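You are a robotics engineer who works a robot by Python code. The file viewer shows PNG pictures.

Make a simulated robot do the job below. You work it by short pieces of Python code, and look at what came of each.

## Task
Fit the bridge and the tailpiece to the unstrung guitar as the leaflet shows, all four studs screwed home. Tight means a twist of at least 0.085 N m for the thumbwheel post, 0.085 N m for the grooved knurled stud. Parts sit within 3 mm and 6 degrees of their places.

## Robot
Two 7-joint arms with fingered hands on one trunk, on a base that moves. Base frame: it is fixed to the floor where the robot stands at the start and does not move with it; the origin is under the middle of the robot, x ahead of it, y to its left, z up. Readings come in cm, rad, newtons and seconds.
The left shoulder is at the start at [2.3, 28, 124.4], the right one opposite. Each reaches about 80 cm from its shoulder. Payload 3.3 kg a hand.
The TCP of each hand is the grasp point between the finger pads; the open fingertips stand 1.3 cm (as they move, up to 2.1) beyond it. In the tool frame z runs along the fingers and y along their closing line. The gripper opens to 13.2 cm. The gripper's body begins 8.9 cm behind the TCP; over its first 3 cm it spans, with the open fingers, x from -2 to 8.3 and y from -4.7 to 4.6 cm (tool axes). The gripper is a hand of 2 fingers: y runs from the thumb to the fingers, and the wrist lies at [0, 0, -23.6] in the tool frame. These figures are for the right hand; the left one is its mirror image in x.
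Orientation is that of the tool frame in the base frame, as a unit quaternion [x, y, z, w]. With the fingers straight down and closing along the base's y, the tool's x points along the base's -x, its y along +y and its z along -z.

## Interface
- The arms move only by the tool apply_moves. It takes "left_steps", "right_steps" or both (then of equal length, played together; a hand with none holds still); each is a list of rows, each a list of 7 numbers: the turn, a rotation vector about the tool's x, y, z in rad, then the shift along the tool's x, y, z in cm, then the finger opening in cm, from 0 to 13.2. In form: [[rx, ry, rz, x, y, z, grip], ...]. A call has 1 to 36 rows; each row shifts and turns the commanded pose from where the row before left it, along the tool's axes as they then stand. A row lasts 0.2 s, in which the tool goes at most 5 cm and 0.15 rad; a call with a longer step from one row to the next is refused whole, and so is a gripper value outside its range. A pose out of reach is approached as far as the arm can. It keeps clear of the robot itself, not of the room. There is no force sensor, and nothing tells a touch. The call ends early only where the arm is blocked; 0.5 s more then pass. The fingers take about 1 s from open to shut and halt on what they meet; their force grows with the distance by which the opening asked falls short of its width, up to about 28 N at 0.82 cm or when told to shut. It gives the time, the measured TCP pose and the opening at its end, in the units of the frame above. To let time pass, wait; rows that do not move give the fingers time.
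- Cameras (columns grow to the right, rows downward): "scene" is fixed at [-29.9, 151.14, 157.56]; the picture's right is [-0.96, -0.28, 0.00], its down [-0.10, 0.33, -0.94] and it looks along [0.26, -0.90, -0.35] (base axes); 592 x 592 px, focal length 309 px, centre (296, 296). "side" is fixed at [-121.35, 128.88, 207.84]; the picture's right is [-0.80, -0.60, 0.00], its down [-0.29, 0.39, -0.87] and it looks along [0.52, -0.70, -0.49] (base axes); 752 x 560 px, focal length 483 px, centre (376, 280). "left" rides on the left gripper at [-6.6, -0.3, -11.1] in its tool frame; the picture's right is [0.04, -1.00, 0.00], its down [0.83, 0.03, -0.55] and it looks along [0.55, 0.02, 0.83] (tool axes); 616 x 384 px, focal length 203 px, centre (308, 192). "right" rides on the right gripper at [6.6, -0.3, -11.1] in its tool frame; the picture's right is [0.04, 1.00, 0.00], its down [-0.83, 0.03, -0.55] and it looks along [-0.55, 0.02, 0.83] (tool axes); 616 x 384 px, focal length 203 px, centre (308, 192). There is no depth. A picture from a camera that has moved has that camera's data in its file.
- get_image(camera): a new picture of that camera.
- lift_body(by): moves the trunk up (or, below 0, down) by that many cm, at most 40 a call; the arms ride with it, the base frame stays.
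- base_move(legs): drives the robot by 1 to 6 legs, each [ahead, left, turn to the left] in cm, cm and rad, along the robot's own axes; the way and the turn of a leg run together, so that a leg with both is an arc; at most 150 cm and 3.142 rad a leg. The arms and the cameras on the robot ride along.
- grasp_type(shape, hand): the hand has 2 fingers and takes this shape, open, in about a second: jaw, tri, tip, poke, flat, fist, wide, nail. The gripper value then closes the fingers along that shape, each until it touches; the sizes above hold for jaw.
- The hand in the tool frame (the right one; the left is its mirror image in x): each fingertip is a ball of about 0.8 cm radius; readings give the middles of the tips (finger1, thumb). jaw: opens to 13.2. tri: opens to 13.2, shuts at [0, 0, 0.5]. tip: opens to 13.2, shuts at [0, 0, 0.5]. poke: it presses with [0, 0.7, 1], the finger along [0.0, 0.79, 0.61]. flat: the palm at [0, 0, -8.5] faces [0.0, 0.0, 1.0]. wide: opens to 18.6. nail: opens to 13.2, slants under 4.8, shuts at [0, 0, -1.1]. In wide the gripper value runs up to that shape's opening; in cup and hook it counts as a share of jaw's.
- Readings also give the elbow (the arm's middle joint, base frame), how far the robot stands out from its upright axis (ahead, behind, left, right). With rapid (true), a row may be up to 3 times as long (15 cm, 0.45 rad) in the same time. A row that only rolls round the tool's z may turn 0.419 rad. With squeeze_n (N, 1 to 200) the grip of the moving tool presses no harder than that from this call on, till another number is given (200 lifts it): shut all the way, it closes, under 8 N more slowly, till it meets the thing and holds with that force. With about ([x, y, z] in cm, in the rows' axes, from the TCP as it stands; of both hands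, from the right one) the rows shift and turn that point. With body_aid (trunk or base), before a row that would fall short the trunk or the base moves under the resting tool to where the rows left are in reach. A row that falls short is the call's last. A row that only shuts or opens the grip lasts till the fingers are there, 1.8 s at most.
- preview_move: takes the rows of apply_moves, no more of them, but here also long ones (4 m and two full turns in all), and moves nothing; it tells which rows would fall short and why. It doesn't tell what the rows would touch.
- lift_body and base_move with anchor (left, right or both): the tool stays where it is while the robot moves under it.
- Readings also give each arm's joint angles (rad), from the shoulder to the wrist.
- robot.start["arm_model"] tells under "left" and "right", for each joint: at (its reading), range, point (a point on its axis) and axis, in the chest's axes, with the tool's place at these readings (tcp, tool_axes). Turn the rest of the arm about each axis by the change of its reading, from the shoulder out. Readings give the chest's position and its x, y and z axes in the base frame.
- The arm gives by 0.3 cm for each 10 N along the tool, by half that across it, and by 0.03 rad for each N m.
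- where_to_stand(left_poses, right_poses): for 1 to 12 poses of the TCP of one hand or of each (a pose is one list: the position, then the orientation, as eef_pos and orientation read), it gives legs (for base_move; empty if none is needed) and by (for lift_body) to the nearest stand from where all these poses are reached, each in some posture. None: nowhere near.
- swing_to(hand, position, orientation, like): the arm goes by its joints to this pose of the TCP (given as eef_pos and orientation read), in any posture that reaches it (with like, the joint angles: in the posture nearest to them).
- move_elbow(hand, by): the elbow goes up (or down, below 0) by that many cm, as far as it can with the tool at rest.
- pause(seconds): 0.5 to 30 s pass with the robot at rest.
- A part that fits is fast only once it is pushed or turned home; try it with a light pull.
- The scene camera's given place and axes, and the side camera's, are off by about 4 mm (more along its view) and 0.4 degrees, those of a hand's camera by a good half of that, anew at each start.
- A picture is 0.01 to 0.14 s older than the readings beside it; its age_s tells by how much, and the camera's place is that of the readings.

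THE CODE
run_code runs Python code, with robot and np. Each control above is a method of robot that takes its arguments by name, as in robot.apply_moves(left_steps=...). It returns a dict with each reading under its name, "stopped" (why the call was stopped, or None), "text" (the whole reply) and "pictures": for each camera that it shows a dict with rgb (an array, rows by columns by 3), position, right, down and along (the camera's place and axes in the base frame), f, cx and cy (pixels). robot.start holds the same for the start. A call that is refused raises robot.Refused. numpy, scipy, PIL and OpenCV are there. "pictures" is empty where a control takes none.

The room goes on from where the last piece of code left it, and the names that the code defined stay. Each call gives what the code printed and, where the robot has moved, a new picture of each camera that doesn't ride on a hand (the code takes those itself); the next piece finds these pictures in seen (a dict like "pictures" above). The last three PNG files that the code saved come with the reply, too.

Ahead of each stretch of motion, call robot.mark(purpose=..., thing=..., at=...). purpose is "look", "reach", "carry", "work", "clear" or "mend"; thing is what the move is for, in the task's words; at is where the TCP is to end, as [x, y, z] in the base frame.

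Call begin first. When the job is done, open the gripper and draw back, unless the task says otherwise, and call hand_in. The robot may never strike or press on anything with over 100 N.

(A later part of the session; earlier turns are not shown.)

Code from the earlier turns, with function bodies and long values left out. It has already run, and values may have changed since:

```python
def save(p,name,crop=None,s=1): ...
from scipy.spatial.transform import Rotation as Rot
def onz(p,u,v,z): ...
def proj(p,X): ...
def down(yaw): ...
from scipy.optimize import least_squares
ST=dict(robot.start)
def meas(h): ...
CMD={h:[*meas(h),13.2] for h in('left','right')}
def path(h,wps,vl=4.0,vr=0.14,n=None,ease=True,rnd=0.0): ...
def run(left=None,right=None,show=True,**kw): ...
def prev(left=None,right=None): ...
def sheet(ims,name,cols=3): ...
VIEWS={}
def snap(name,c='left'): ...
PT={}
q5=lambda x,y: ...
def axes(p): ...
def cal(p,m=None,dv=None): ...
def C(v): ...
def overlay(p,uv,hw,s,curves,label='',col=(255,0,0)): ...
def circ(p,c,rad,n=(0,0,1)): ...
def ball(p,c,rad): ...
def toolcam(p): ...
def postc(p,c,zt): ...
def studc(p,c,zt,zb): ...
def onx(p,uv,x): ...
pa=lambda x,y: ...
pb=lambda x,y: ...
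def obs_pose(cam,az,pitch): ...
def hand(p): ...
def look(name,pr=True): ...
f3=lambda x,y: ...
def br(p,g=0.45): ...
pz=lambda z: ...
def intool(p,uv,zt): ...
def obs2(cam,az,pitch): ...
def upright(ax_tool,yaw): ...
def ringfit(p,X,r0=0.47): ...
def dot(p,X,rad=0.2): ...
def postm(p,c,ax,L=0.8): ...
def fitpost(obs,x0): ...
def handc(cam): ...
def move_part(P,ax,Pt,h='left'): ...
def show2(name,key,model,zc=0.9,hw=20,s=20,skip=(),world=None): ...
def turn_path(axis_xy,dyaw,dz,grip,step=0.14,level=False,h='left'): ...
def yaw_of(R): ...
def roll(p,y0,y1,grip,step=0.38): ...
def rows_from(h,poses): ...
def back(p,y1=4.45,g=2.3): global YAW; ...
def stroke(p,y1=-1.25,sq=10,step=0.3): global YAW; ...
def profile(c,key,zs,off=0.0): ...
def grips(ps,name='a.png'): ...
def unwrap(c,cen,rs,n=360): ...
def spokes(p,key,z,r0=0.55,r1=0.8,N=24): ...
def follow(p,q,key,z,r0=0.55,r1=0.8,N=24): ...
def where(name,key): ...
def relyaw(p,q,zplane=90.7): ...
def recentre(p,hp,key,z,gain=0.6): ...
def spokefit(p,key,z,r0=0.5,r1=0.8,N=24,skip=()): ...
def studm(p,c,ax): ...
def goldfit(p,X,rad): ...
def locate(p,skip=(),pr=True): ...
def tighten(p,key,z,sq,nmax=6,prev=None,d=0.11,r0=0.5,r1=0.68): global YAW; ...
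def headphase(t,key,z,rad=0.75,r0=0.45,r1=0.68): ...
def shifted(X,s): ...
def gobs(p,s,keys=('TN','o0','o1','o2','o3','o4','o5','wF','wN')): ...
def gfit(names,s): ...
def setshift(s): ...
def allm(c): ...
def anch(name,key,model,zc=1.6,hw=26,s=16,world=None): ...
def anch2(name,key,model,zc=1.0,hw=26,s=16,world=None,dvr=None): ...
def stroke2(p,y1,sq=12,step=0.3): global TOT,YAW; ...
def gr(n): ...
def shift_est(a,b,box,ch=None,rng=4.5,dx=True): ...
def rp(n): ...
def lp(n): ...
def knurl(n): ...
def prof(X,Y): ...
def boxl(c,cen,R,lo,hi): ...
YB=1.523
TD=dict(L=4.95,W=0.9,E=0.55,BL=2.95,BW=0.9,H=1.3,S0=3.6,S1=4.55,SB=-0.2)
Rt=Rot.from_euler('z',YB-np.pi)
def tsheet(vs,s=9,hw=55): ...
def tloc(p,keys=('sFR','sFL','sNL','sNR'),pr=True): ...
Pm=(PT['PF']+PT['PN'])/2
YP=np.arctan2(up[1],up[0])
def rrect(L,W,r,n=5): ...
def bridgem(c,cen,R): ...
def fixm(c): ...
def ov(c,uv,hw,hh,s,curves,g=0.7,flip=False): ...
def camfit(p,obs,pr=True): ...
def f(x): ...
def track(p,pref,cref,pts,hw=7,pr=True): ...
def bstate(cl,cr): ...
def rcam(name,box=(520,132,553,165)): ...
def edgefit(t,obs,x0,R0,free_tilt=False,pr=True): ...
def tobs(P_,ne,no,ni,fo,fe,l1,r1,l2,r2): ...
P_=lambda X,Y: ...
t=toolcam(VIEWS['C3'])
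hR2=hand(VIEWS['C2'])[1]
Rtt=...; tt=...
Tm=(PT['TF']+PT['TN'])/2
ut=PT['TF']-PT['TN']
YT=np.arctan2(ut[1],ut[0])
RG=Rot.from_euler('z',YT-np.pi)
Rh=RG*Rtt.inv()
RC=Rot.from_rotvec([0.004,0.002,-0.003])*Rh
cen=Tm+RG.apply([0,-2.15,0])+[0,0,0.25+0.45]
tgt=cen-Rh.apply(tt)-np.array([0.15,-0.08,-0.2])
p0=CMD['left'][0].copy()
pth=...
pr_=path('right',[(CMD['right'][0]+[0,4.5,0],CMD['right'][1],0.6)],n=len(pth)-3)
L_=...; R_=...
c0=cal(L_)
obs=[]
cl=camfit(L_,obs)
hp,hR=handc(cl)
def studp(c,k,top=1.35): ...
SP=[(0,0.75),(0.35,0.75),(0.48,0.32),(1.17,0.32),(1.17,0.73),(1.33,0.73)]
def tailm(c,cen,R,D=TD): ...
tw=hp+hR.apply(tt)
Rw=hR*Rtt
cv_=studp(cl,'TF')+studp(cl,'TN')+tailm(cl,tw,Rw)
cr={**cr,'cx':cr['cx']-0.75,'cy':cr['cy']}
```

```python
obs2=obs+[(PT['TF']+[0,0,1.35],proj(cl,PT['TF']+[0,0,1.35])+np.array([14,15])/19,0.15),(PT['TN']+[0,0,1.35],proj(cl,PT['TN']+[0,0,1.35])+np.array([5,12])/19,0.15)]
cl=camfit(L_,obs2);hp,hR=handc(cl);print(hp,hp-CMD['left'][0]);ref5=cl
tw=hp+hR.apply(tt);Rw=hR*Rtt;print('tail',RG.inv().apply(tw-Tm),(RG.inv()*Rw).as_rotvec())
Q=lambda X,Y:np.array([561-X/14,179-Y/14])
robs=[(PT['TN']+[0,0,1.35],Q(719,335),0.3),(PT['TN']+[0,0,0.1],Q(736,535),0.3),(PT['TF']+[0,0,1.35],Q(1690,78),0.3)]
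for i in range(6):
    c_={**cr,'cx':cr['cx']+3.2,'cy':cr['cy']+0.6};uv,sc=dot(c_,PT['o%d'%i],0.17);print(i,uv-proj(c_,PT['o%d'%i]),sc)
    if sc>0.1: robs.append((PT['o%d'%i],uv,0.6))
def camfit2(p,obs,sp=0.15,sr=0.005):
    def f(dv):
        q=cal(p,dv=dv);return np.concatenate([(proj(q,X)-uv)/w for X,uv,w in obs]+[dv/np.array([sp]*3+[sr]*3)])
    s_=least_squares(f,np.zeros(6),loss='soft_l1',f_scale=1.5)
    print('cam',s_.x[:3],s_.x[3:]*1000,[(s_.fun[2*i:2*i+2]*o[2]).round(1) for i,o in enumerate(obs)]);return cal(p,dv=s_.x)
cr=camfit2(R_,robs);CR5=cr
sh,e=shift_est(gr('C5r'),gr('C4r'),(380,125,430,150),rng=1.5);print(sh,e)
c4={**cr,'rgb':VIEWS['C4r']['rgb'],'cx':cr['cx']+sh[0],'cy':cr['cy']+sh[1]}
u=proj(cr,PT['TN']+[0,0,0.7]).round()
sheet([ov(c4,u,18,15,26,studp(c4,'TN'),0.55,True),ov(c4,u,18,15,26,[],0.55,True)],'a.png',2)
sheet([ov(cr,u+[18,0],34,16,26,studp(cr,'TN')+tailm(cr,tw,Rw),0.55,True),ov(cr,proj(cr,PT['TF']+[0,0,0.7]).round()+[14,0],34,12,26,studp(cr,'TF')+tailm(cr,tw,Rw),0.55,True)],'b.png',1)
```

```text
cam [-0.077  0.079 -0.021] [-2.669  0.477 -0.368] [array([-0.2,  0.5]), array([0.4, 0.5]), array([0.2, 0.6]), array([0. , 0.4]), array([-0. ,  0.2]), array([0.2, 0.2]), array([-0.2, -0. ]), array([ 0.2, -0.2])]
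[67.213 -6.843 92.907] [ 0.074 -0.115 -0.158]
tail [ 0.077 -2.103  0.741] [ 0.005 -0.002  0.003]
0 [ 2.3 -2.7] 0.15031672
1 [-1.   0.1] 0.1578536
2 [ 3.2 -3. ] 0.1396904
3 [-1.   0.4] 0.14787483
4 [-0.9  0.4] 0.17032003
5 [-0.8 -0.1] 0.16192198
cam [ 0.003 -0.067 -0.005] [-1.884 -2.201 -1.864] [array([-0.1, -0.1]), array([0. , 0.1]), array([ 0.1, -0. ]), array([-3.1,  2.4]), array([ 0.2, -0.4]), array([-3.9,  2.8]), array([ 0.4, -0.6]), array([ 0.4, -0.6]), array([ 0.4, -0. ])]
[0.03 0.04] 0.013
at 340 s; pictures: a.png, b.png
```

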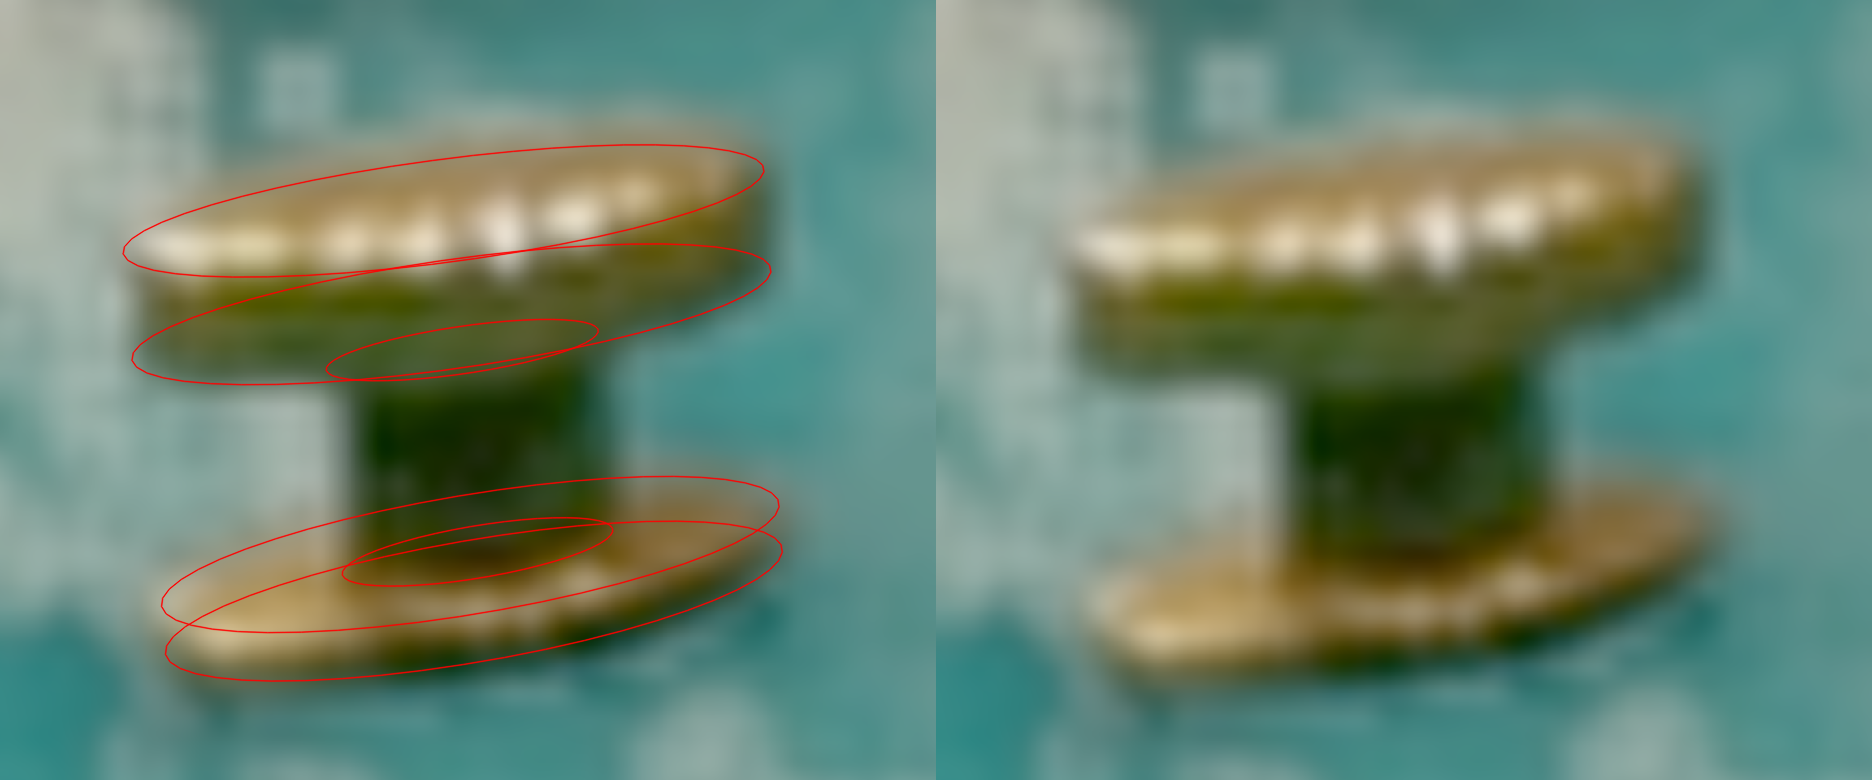

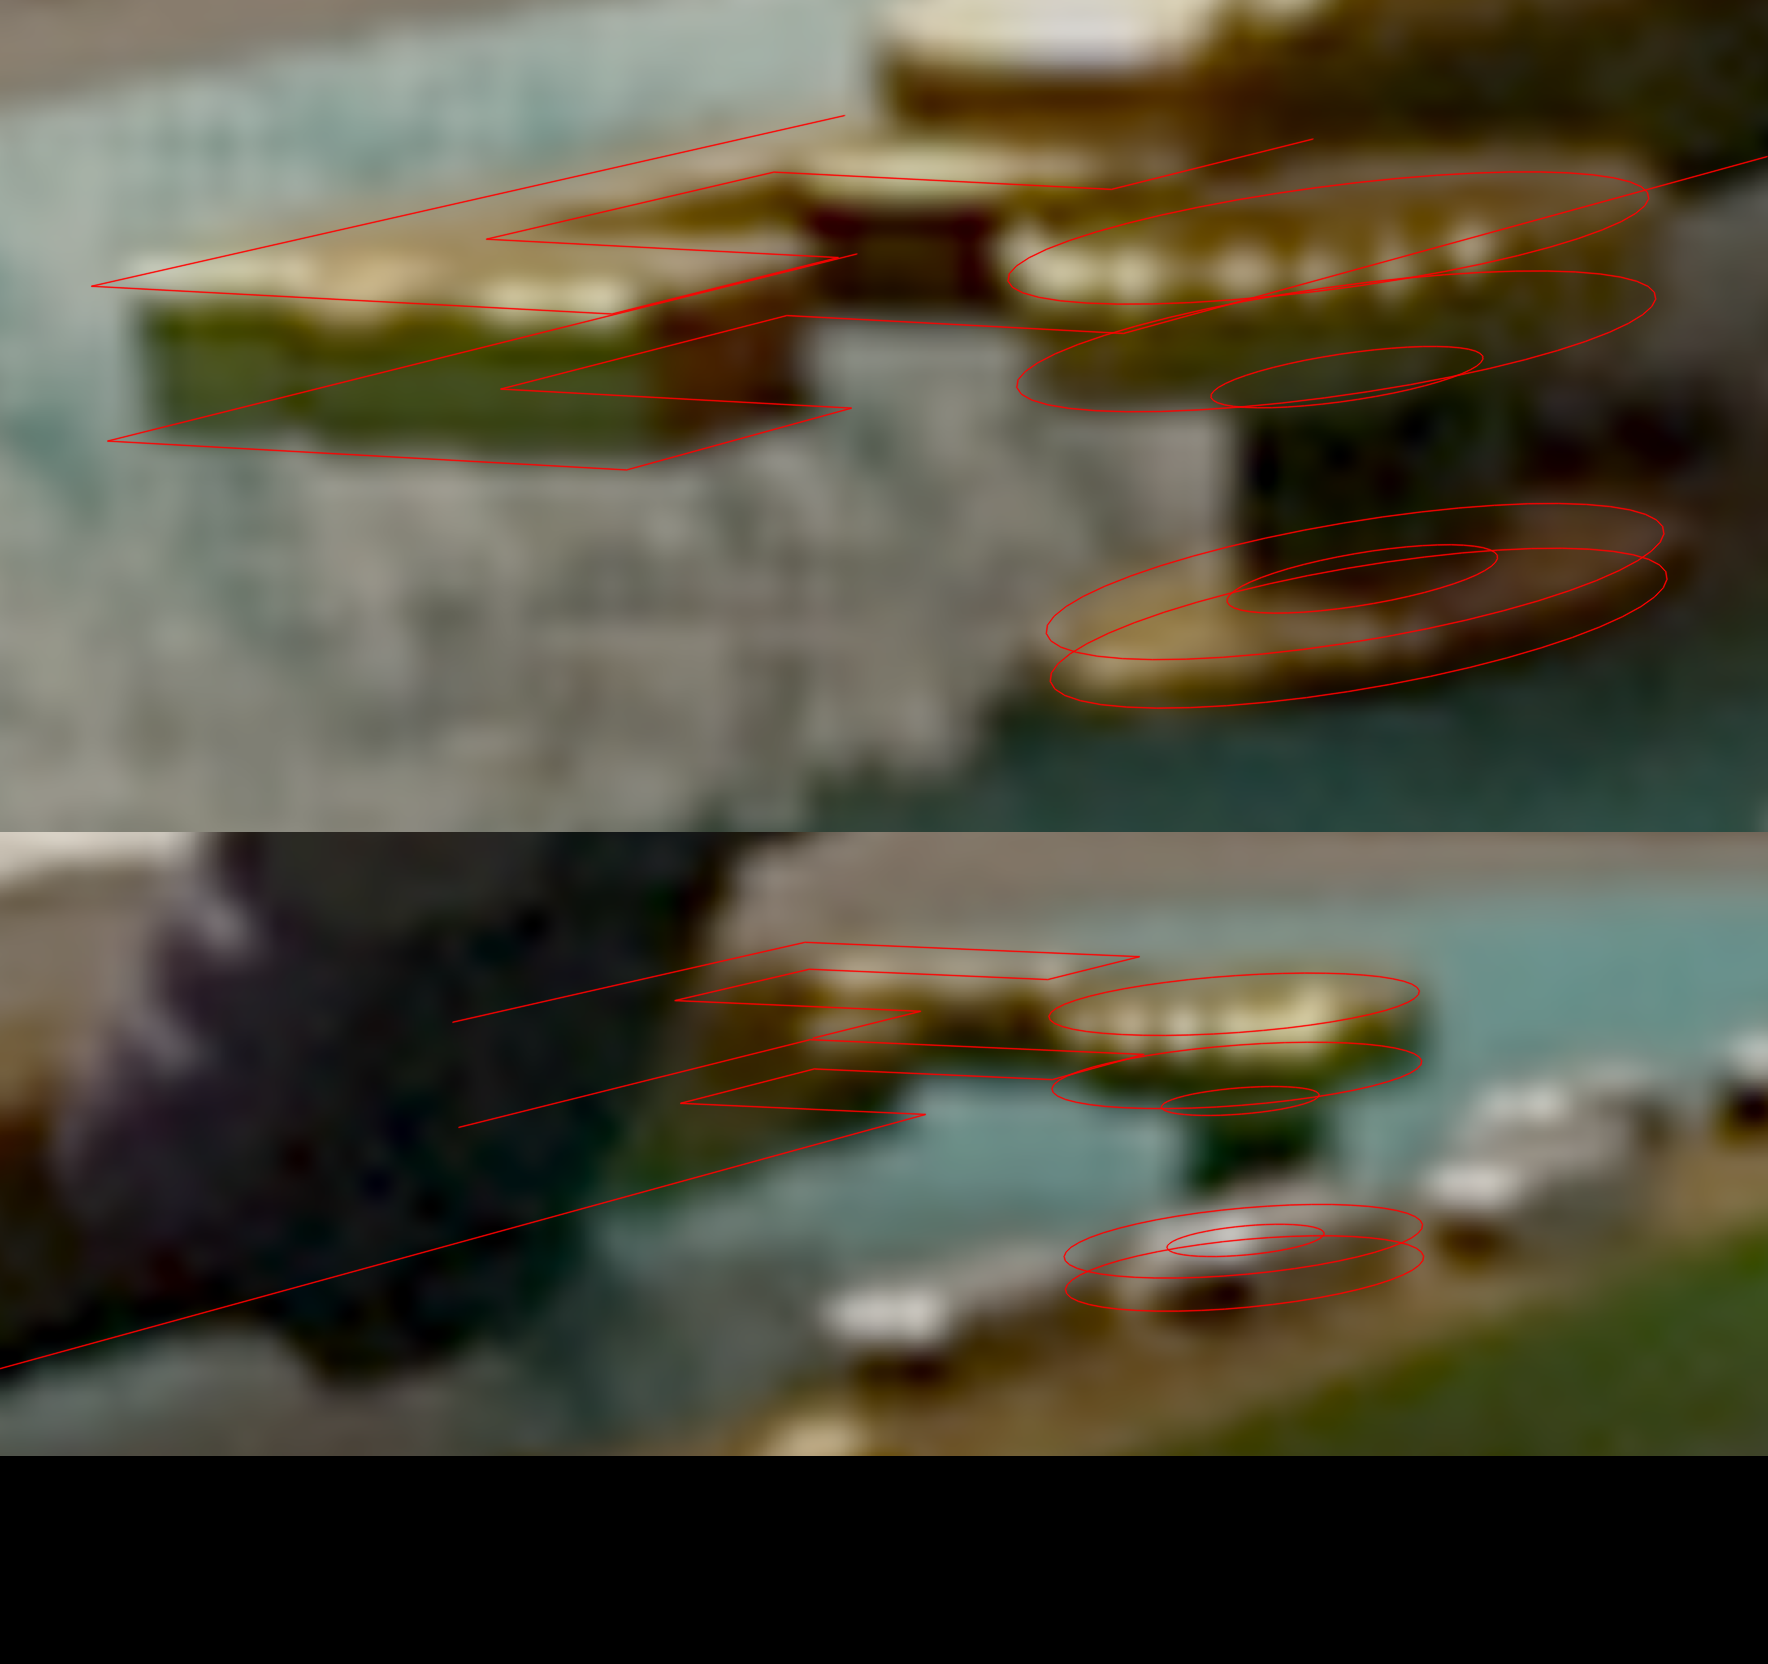

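```python
SP=[(0,0.75),(0.35,0.75),(0.35,0.32),(1.16,0.32),(1.16,0.73),(1.33,0.73)]
RC=Rot.from_rotvec(RG.apply([-0.004,0.0,-0.003]))*RC
q=CMD['left'][0]+RG.apply([-0.075,0.38,-0.49])
run(left=[(q+RG.apply([0.02,-0.3,0.25]),RC,0),(q+RG.apply([0,-0.15,0.05]),RC,0),(q,RC,0)])
L_=look('C6');R_=snap('C6r','right')
pk5=[(onz(ref5,u/2.5,v/2.5,z),r) for u,v,z,r in[(1172,227,91.05,0.6),(1363,220,91.05,0.6),(1342,270,91.6,0.45),(1205,519,91.05,0.7),(1346,514,91.05,0.7),(722,655,92.3,1.4),(873,680,92.3,1.4),(1072,273,92.25,0.6)]]
pk5+=[(PT['o%d'%i],0.42) for i in range(6)]+[(PT['TF']+[0,0,1.35],0.85)]
def tstate(name,left=True):
    L_=VIEWS[name];cl=track(L_,VIEWS['C5'],ref5,pk5,pr=False);hp,hR=handc(cl);print('hand',hp,hp-CMD['left'][0])
    tw=hp+hR.apply(tt);Rw=hR*Rtt;print('tail',RG.inv().apply(tw-Tm),(RG.inv()*Rw).as_rotvec())
    cv_=studp(cl,'TF')+studp(cl,'TN')+tailm(cl,tw,Rw)
    sheet([ov(cl,(320,105),40,24,16,cv_),ov(cl,(320,215),40,22,16,cv_)],'a.png',1)
    sh,e=shift_est(gr('C5r'),gr(name+'r'),(380,125,430,150),rng=1.5);print(sh,e)
    cr={**CR5,'rgb':VIEWS[name+'r']['rgb'],'cx':CR5['cx']+sh[0],'cy':CR5['cy']+sh[1]}
    u=proj(cr,PT['TN']+[0,0,0.7]).round();m=studp(cr,'TN')+studp(cr,'TF')+tailm(cr,tw,Rw)
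    sheet([ov(cr,u+[-14,4],62,20,15,m,0.55,True),ov(cr,u+[-14,4],62,20,15,[],0.55,True)],'b.png',1)
    return cl,cr,tw,Rw
cl,cr,tw,Rw=tstate('C6')
```

```text
left t 340.4 pos [67.38 -7.18 92.42] err [ 0.191 -0.067 -0.155] roterr [ 0.001 -0.004  0.001] open 1.27 q [1.724, 0.215, -2.11, 1.562, -1.077, 0.136, -1.566]
C6 hand [67.38  -7.295 92.4  ] vs cmd [ 0.191 -0.182 -0.174] [-0.    -0.003 -0.   ] tips [[0.03, 1.36, 0.55], [-0.02, -1.34, 0.43]]
hand [67.323 -7.187 92.395] [ 0.134 -0.074 -0.18 ]
tail [-0.06  -1.784  0.231] [-0.007  0.001 -0.006]
[-0.24  0.04] 0.006
at 340 s; pictures: scene, side, a.png, b.png
```

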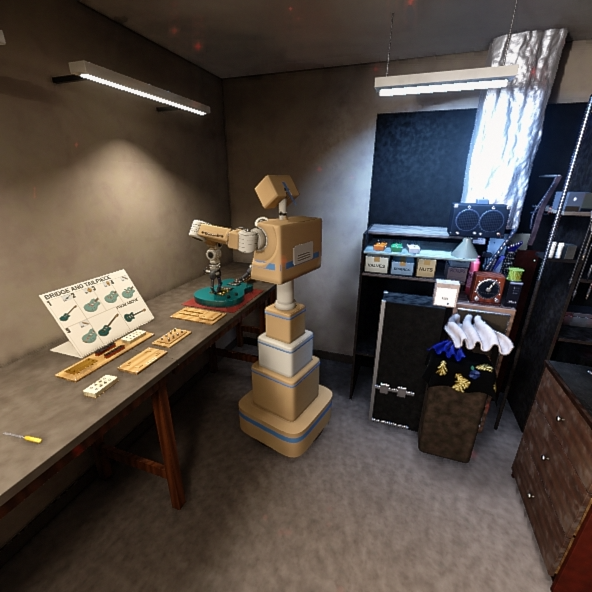

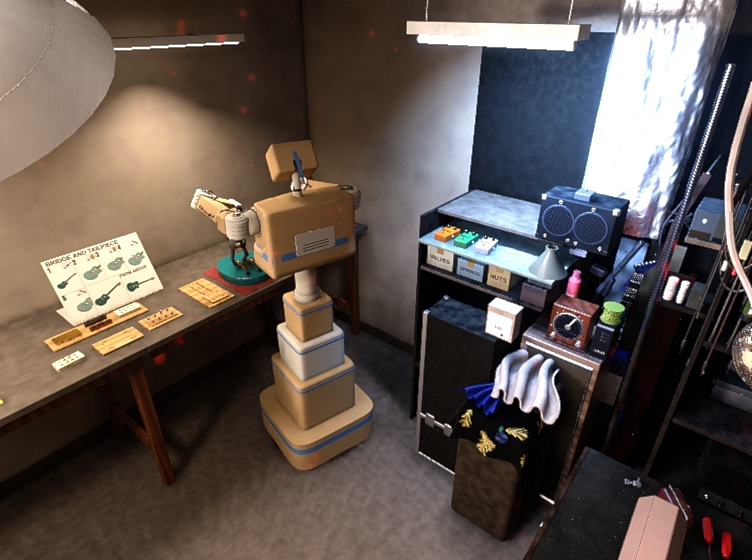

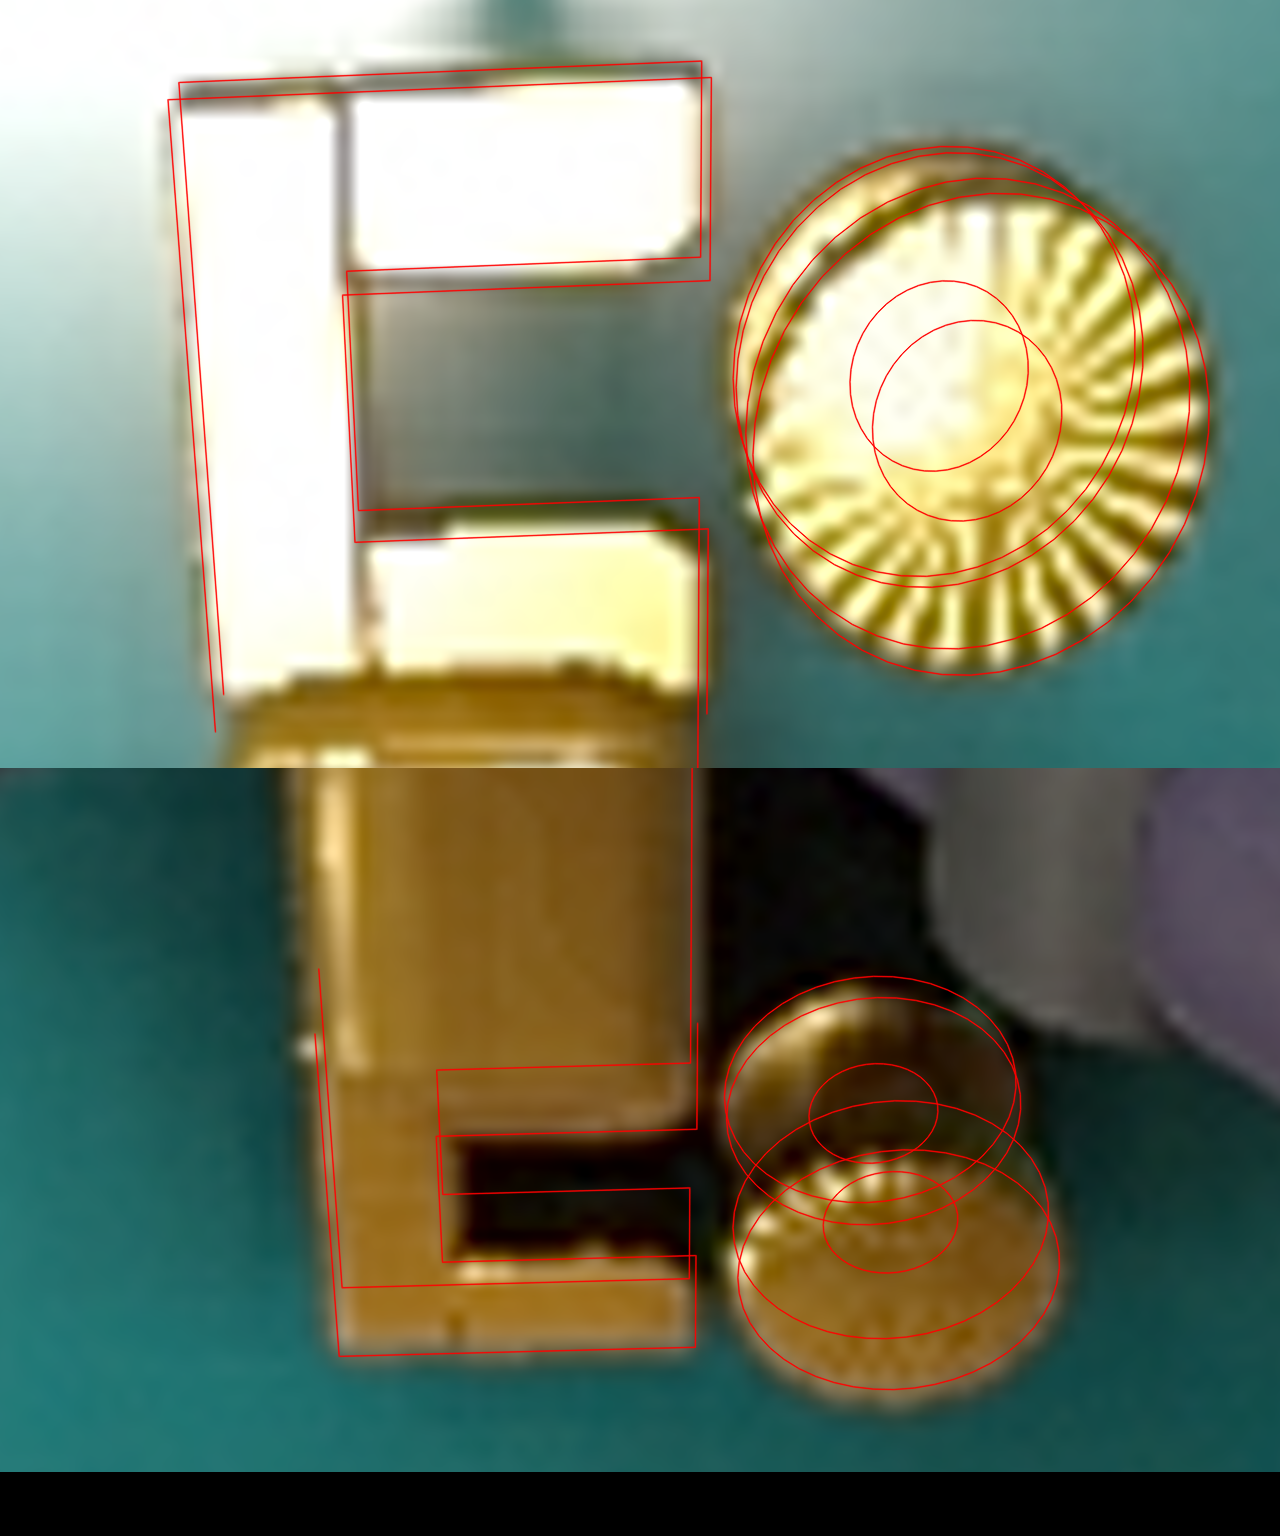

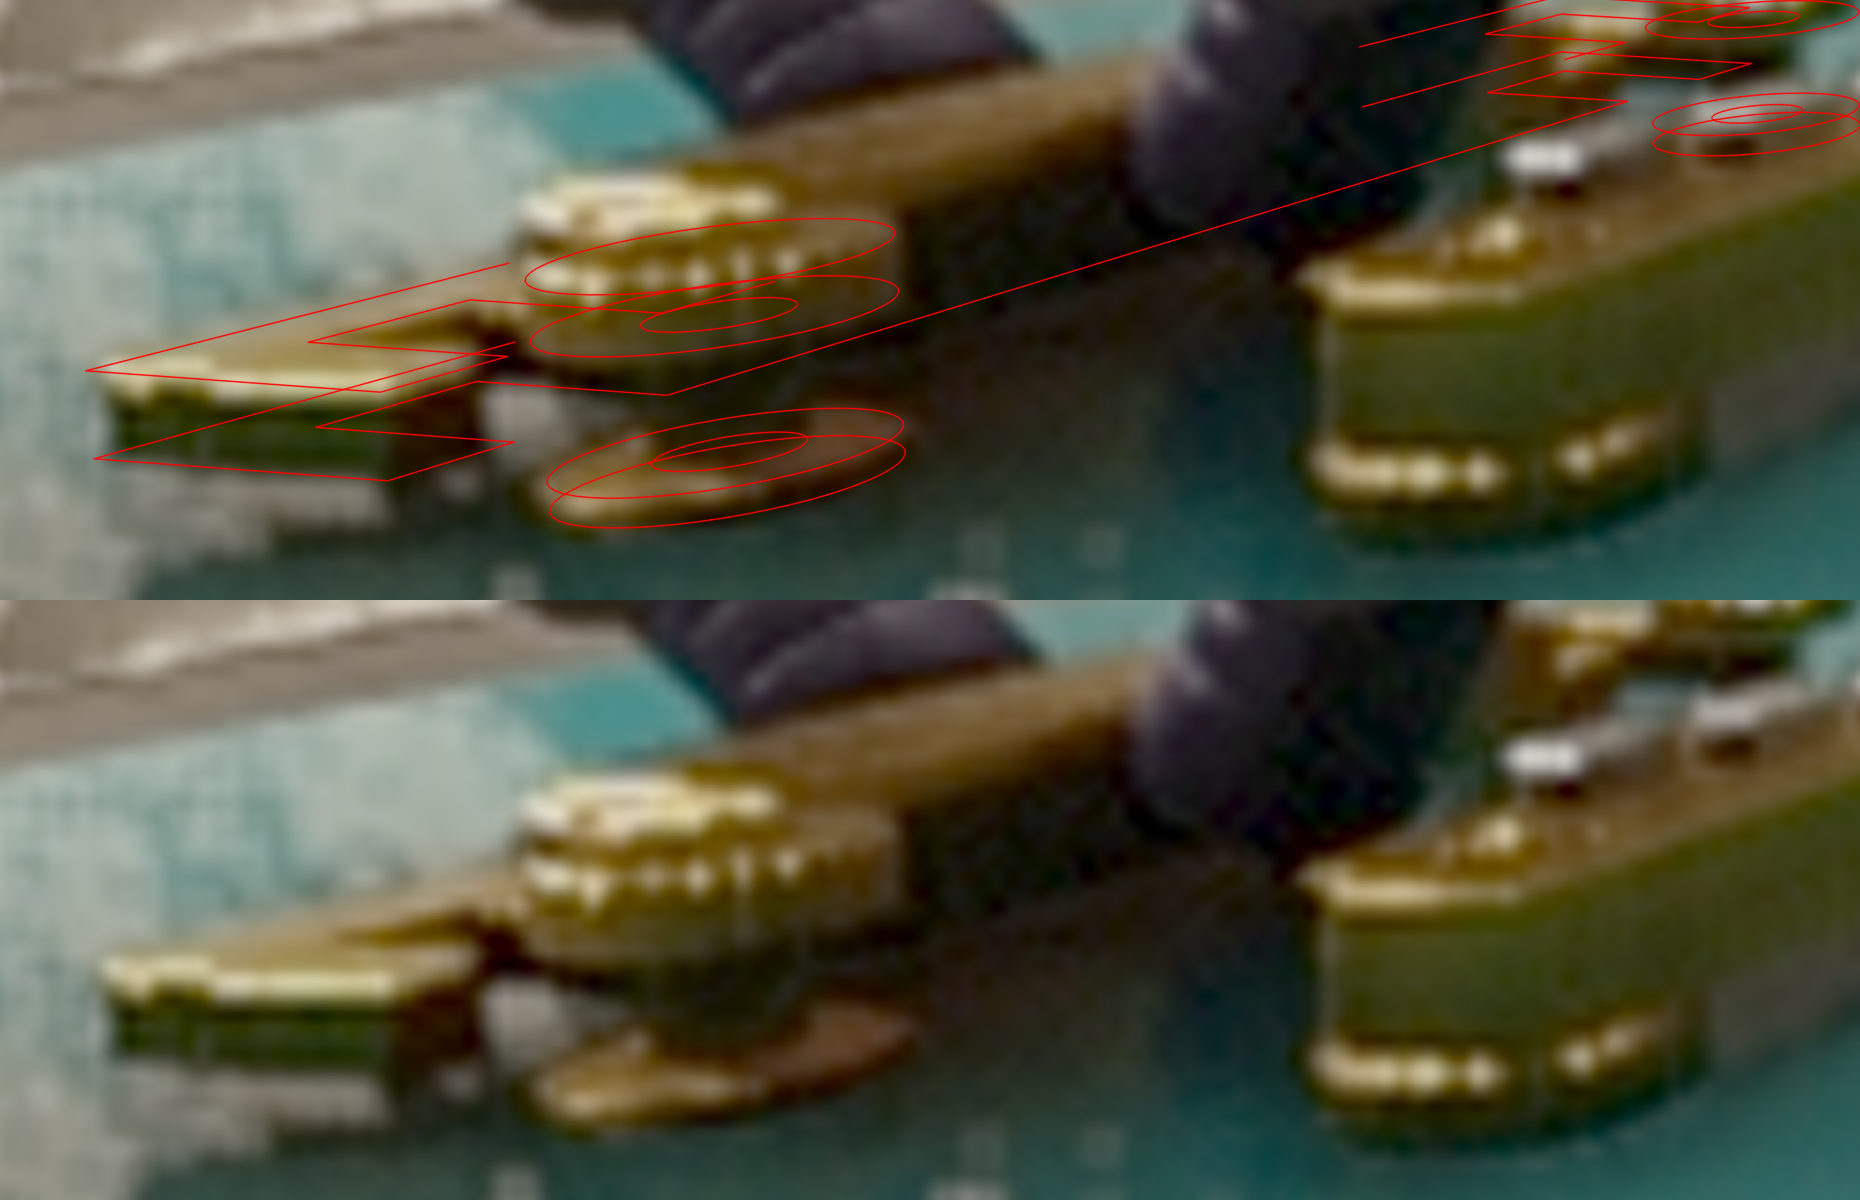

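```python
robot.mark(purpose='work',thing='tailpiece',at=[67.27,-8.95,92.4])
RC=Rot.from_rotvec([0,0,0.003])*RC
q0=CMD['left'][0]+RG.apply([0.05,0,0.0]);fw=RG.apply([0,1,0])
run(left=[(q0+fw*d,RC,0) for d in(0.12,0.35,0.6,0.85,1.05)])
L_=look('C7');R_=snap('C7r','right')
cl,cr,tw,Rw=tstate('C7')
```

```text
left t 341.7 pos [67.05 -8.   92.33] err [-0.021  0.157 -0.245] roterr [ 0.003 -0.004  0.01 ] open 1.21 q [1.717, 0.18, -2.103, 1.522, -1.086, 0.152, -1.553]
C7 hand [67.251 -7.978 92.306] vs cmd [ 0.18   0.179 -0.269] [ 0.004 -0.001  0.007] tips [[0.06, 1.48, 0.6], [-0.03, -1.35, 0.34]]
hand [67.186 -8.053 92.386] [ 0.115  0.104 -0.188]
tail [ 0.026 -0.917  0.222] [-0.011 -0.002  0.005]
[-1.27  0.23] 0.025
at 342 s; pictures: scene, side, a.png, b.png
```

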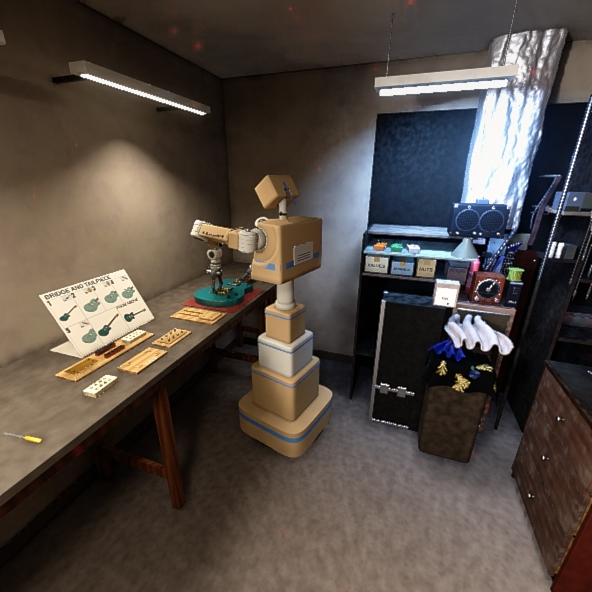

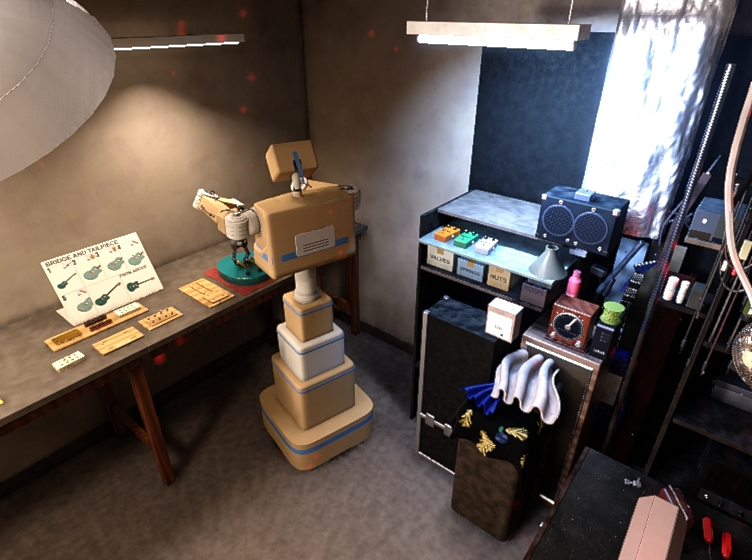

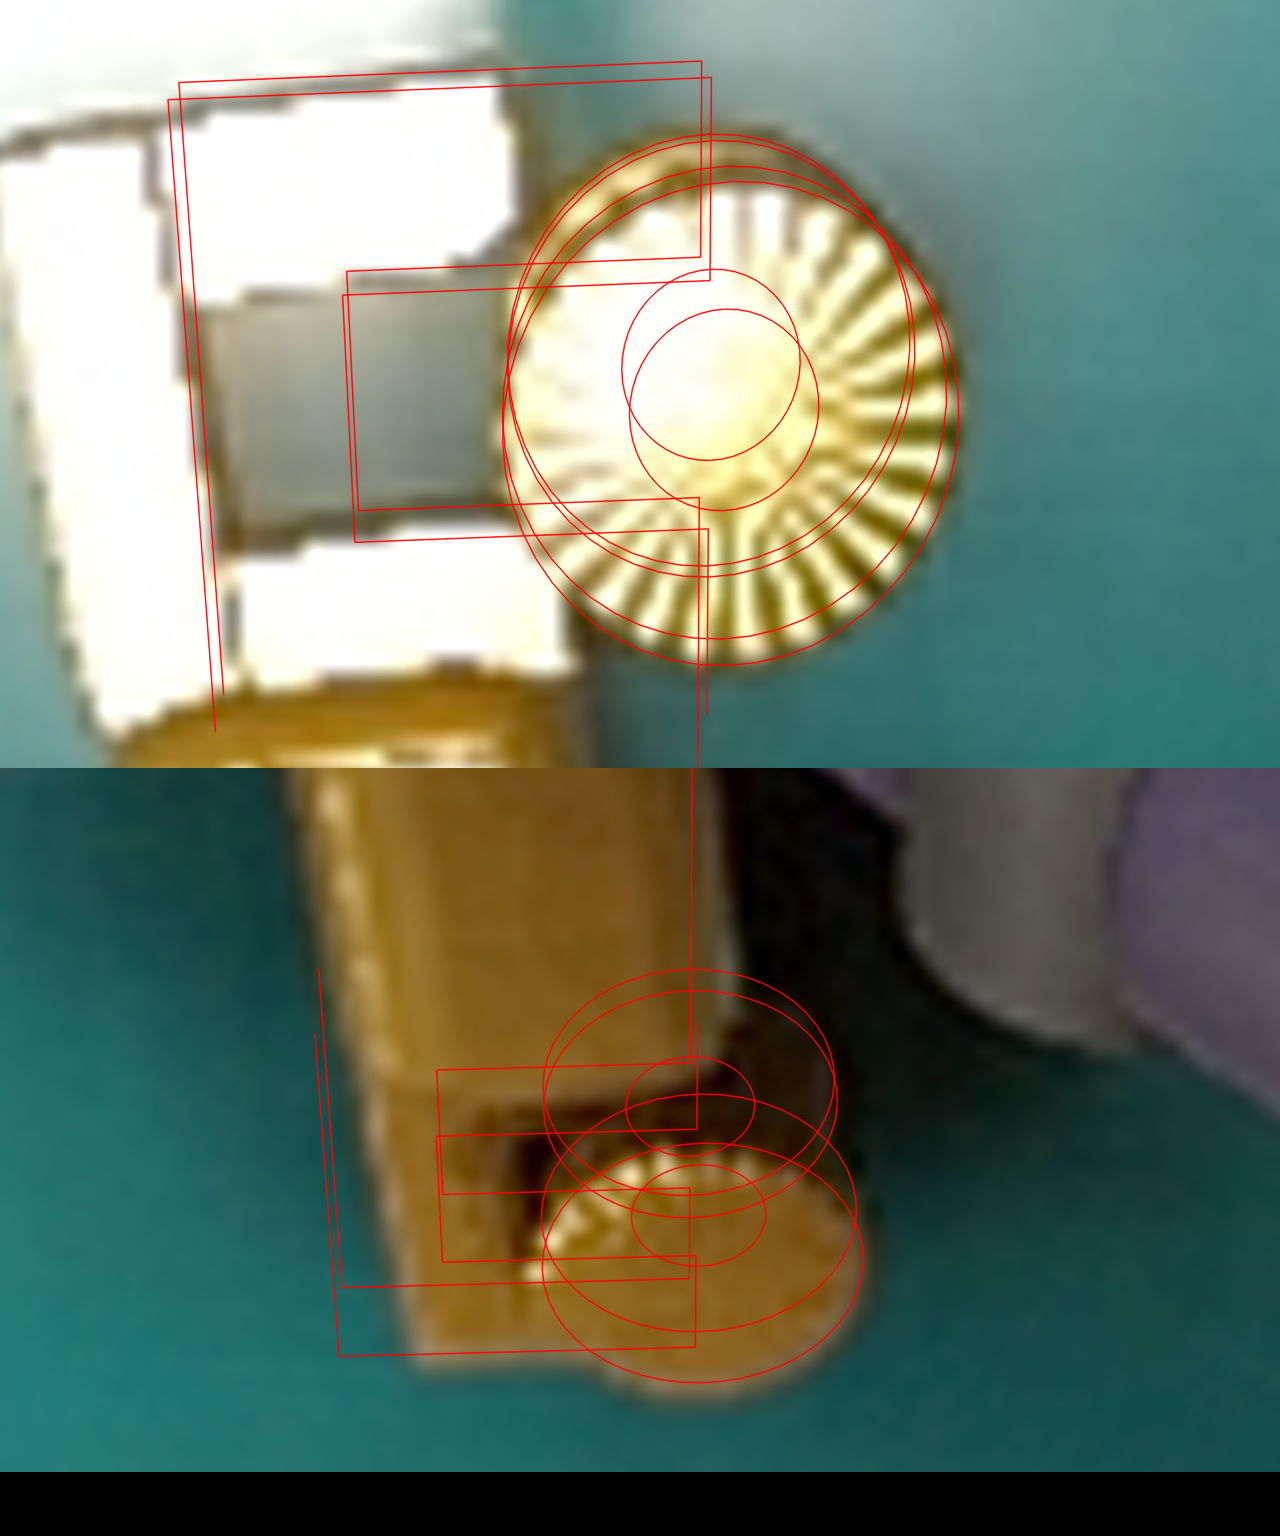

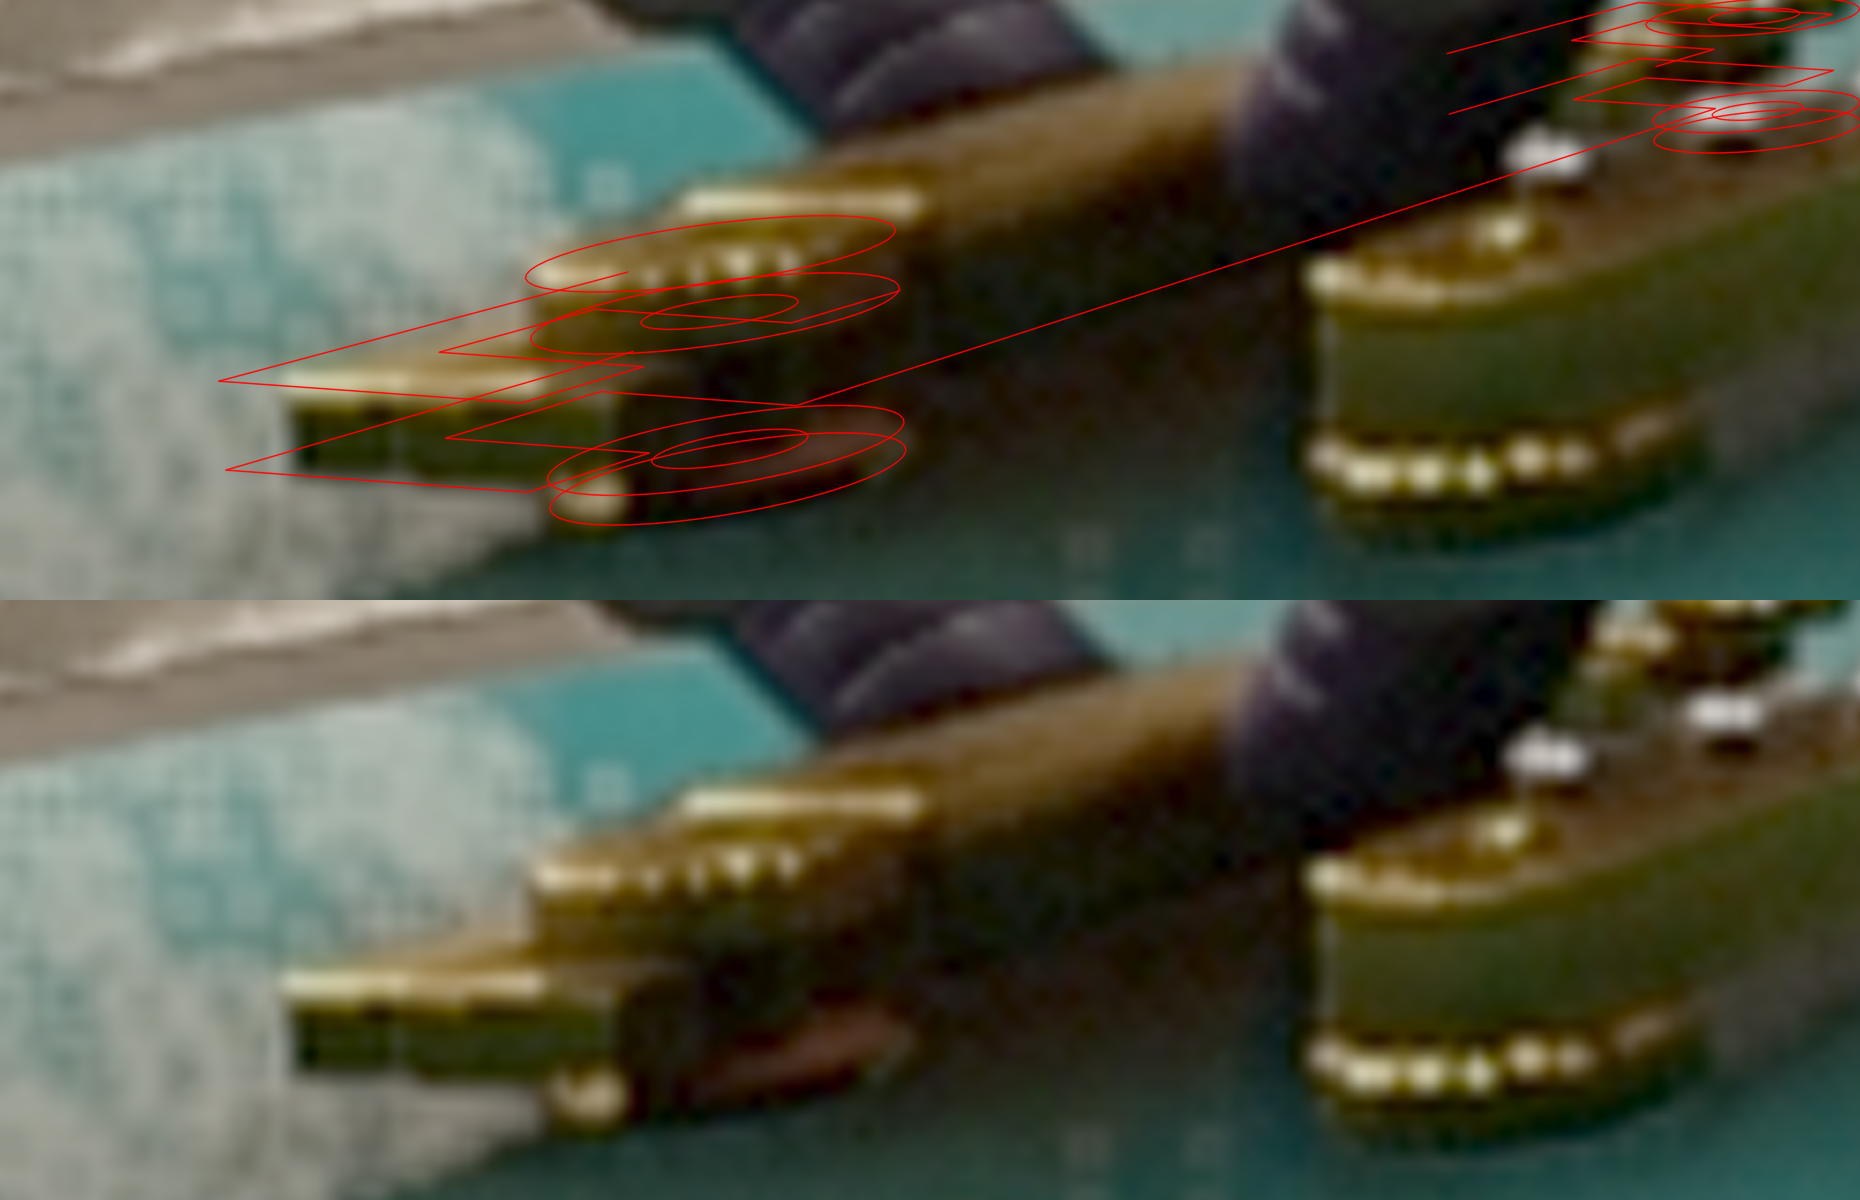

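```python
def rc5(name):
    sh,e=shift_est(gr('C5r'),gr(name+'r'),(380,125,430,150),rng=1.5)
    return {**CR5,'rgb':VIEWS[name+'r']['rgb'],'cx':CR5['cx']+sh[0],'cy':CR5['cy']+sh[1]}
ims=[]
for n in('C4','C5','C6','C7'):
    c_=rc5(n);u=proj(c_,PT['TF']+[0,0,0.7])+[7,0]
    ims.append(ov(c_,u,20,11,23,[],0.5,True));ims.append(ov(c_,u,20,11,23,studp(c_,'TF')+([[proj(c_,PT['TF']+[0,0,z]+RG.apply([0.4,y,0])) for y in(-2,-0.6)] for z in(0.19,1.0)]),0.5,True))
sheet(ims,'a.png',2)
print([VIEWS[n+'r']['position'] for n in('C5','C6','C7')])
save(br(VIEWS['C7'],0.7),'b.png',crop=(250,70,400,250),s=8)
```

```text
[array([ 46.62, -25.94,  97.7 ]), array([ 46.63, -25.95,  97.69]), array([ 46.58, -25.87,  97.55])]
at 342 s; pictures: b.png
```

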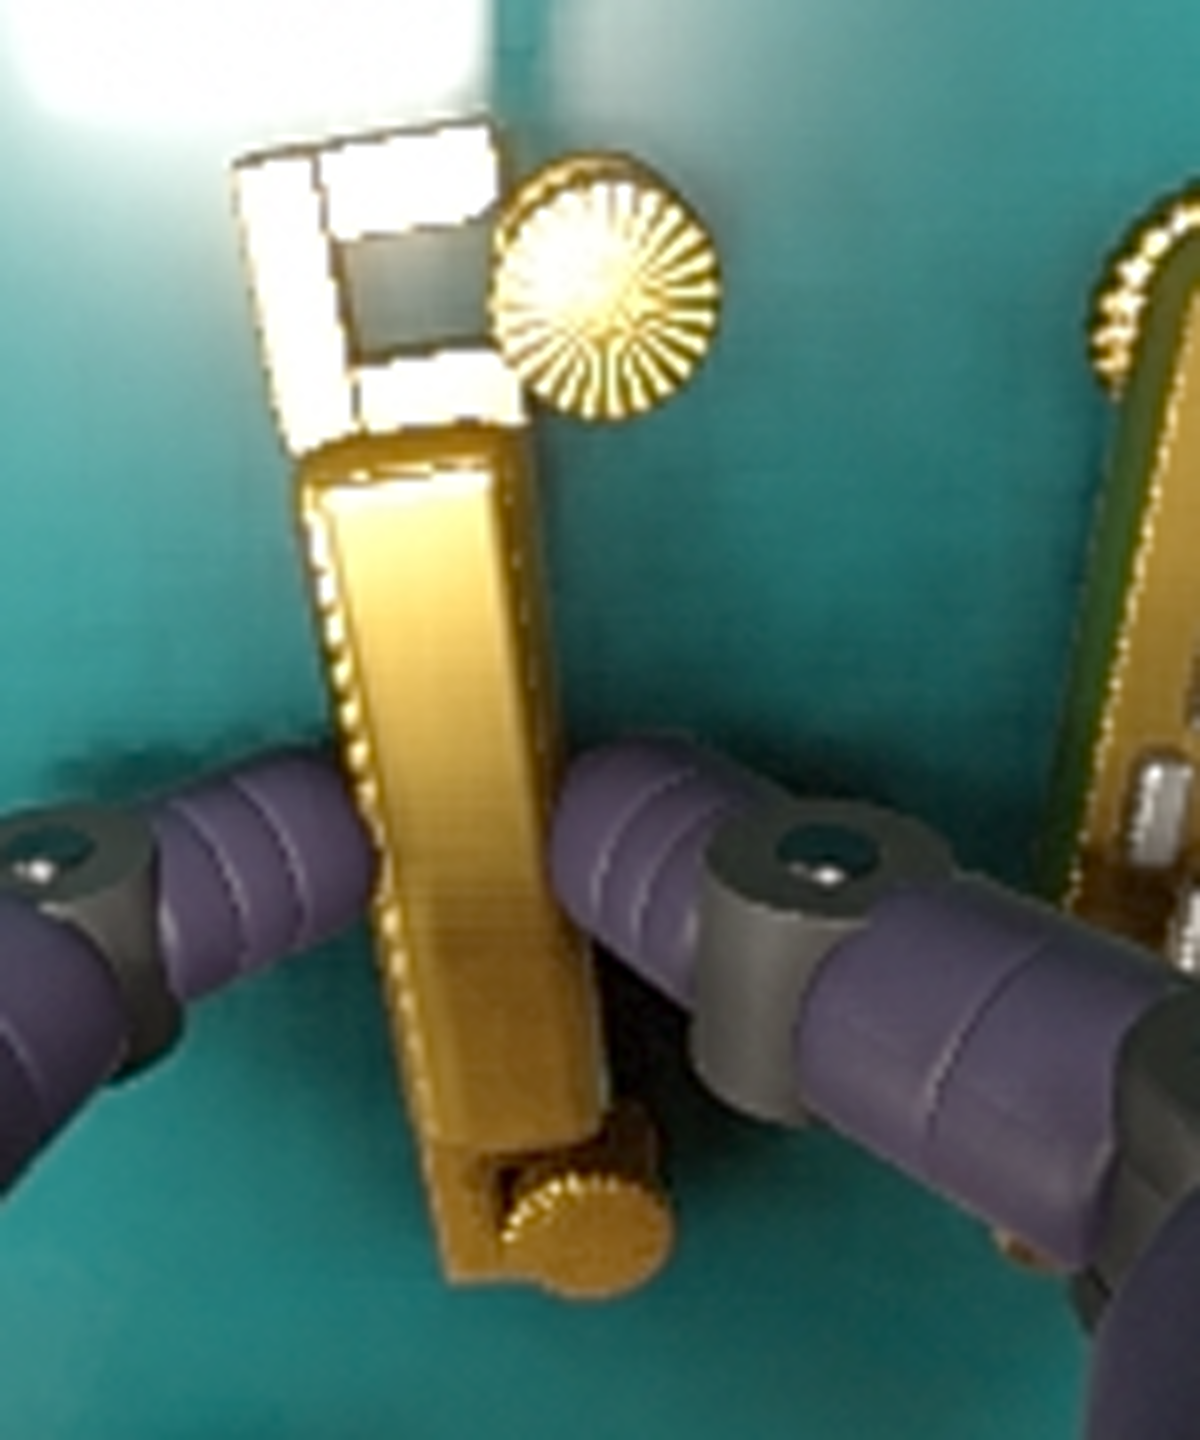

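```python
sheet(ims[:4],'a.png',2);sheet(ims[4:],'b.png',2)
```

```text
at 342 s; pictures: a.png, b.png
```

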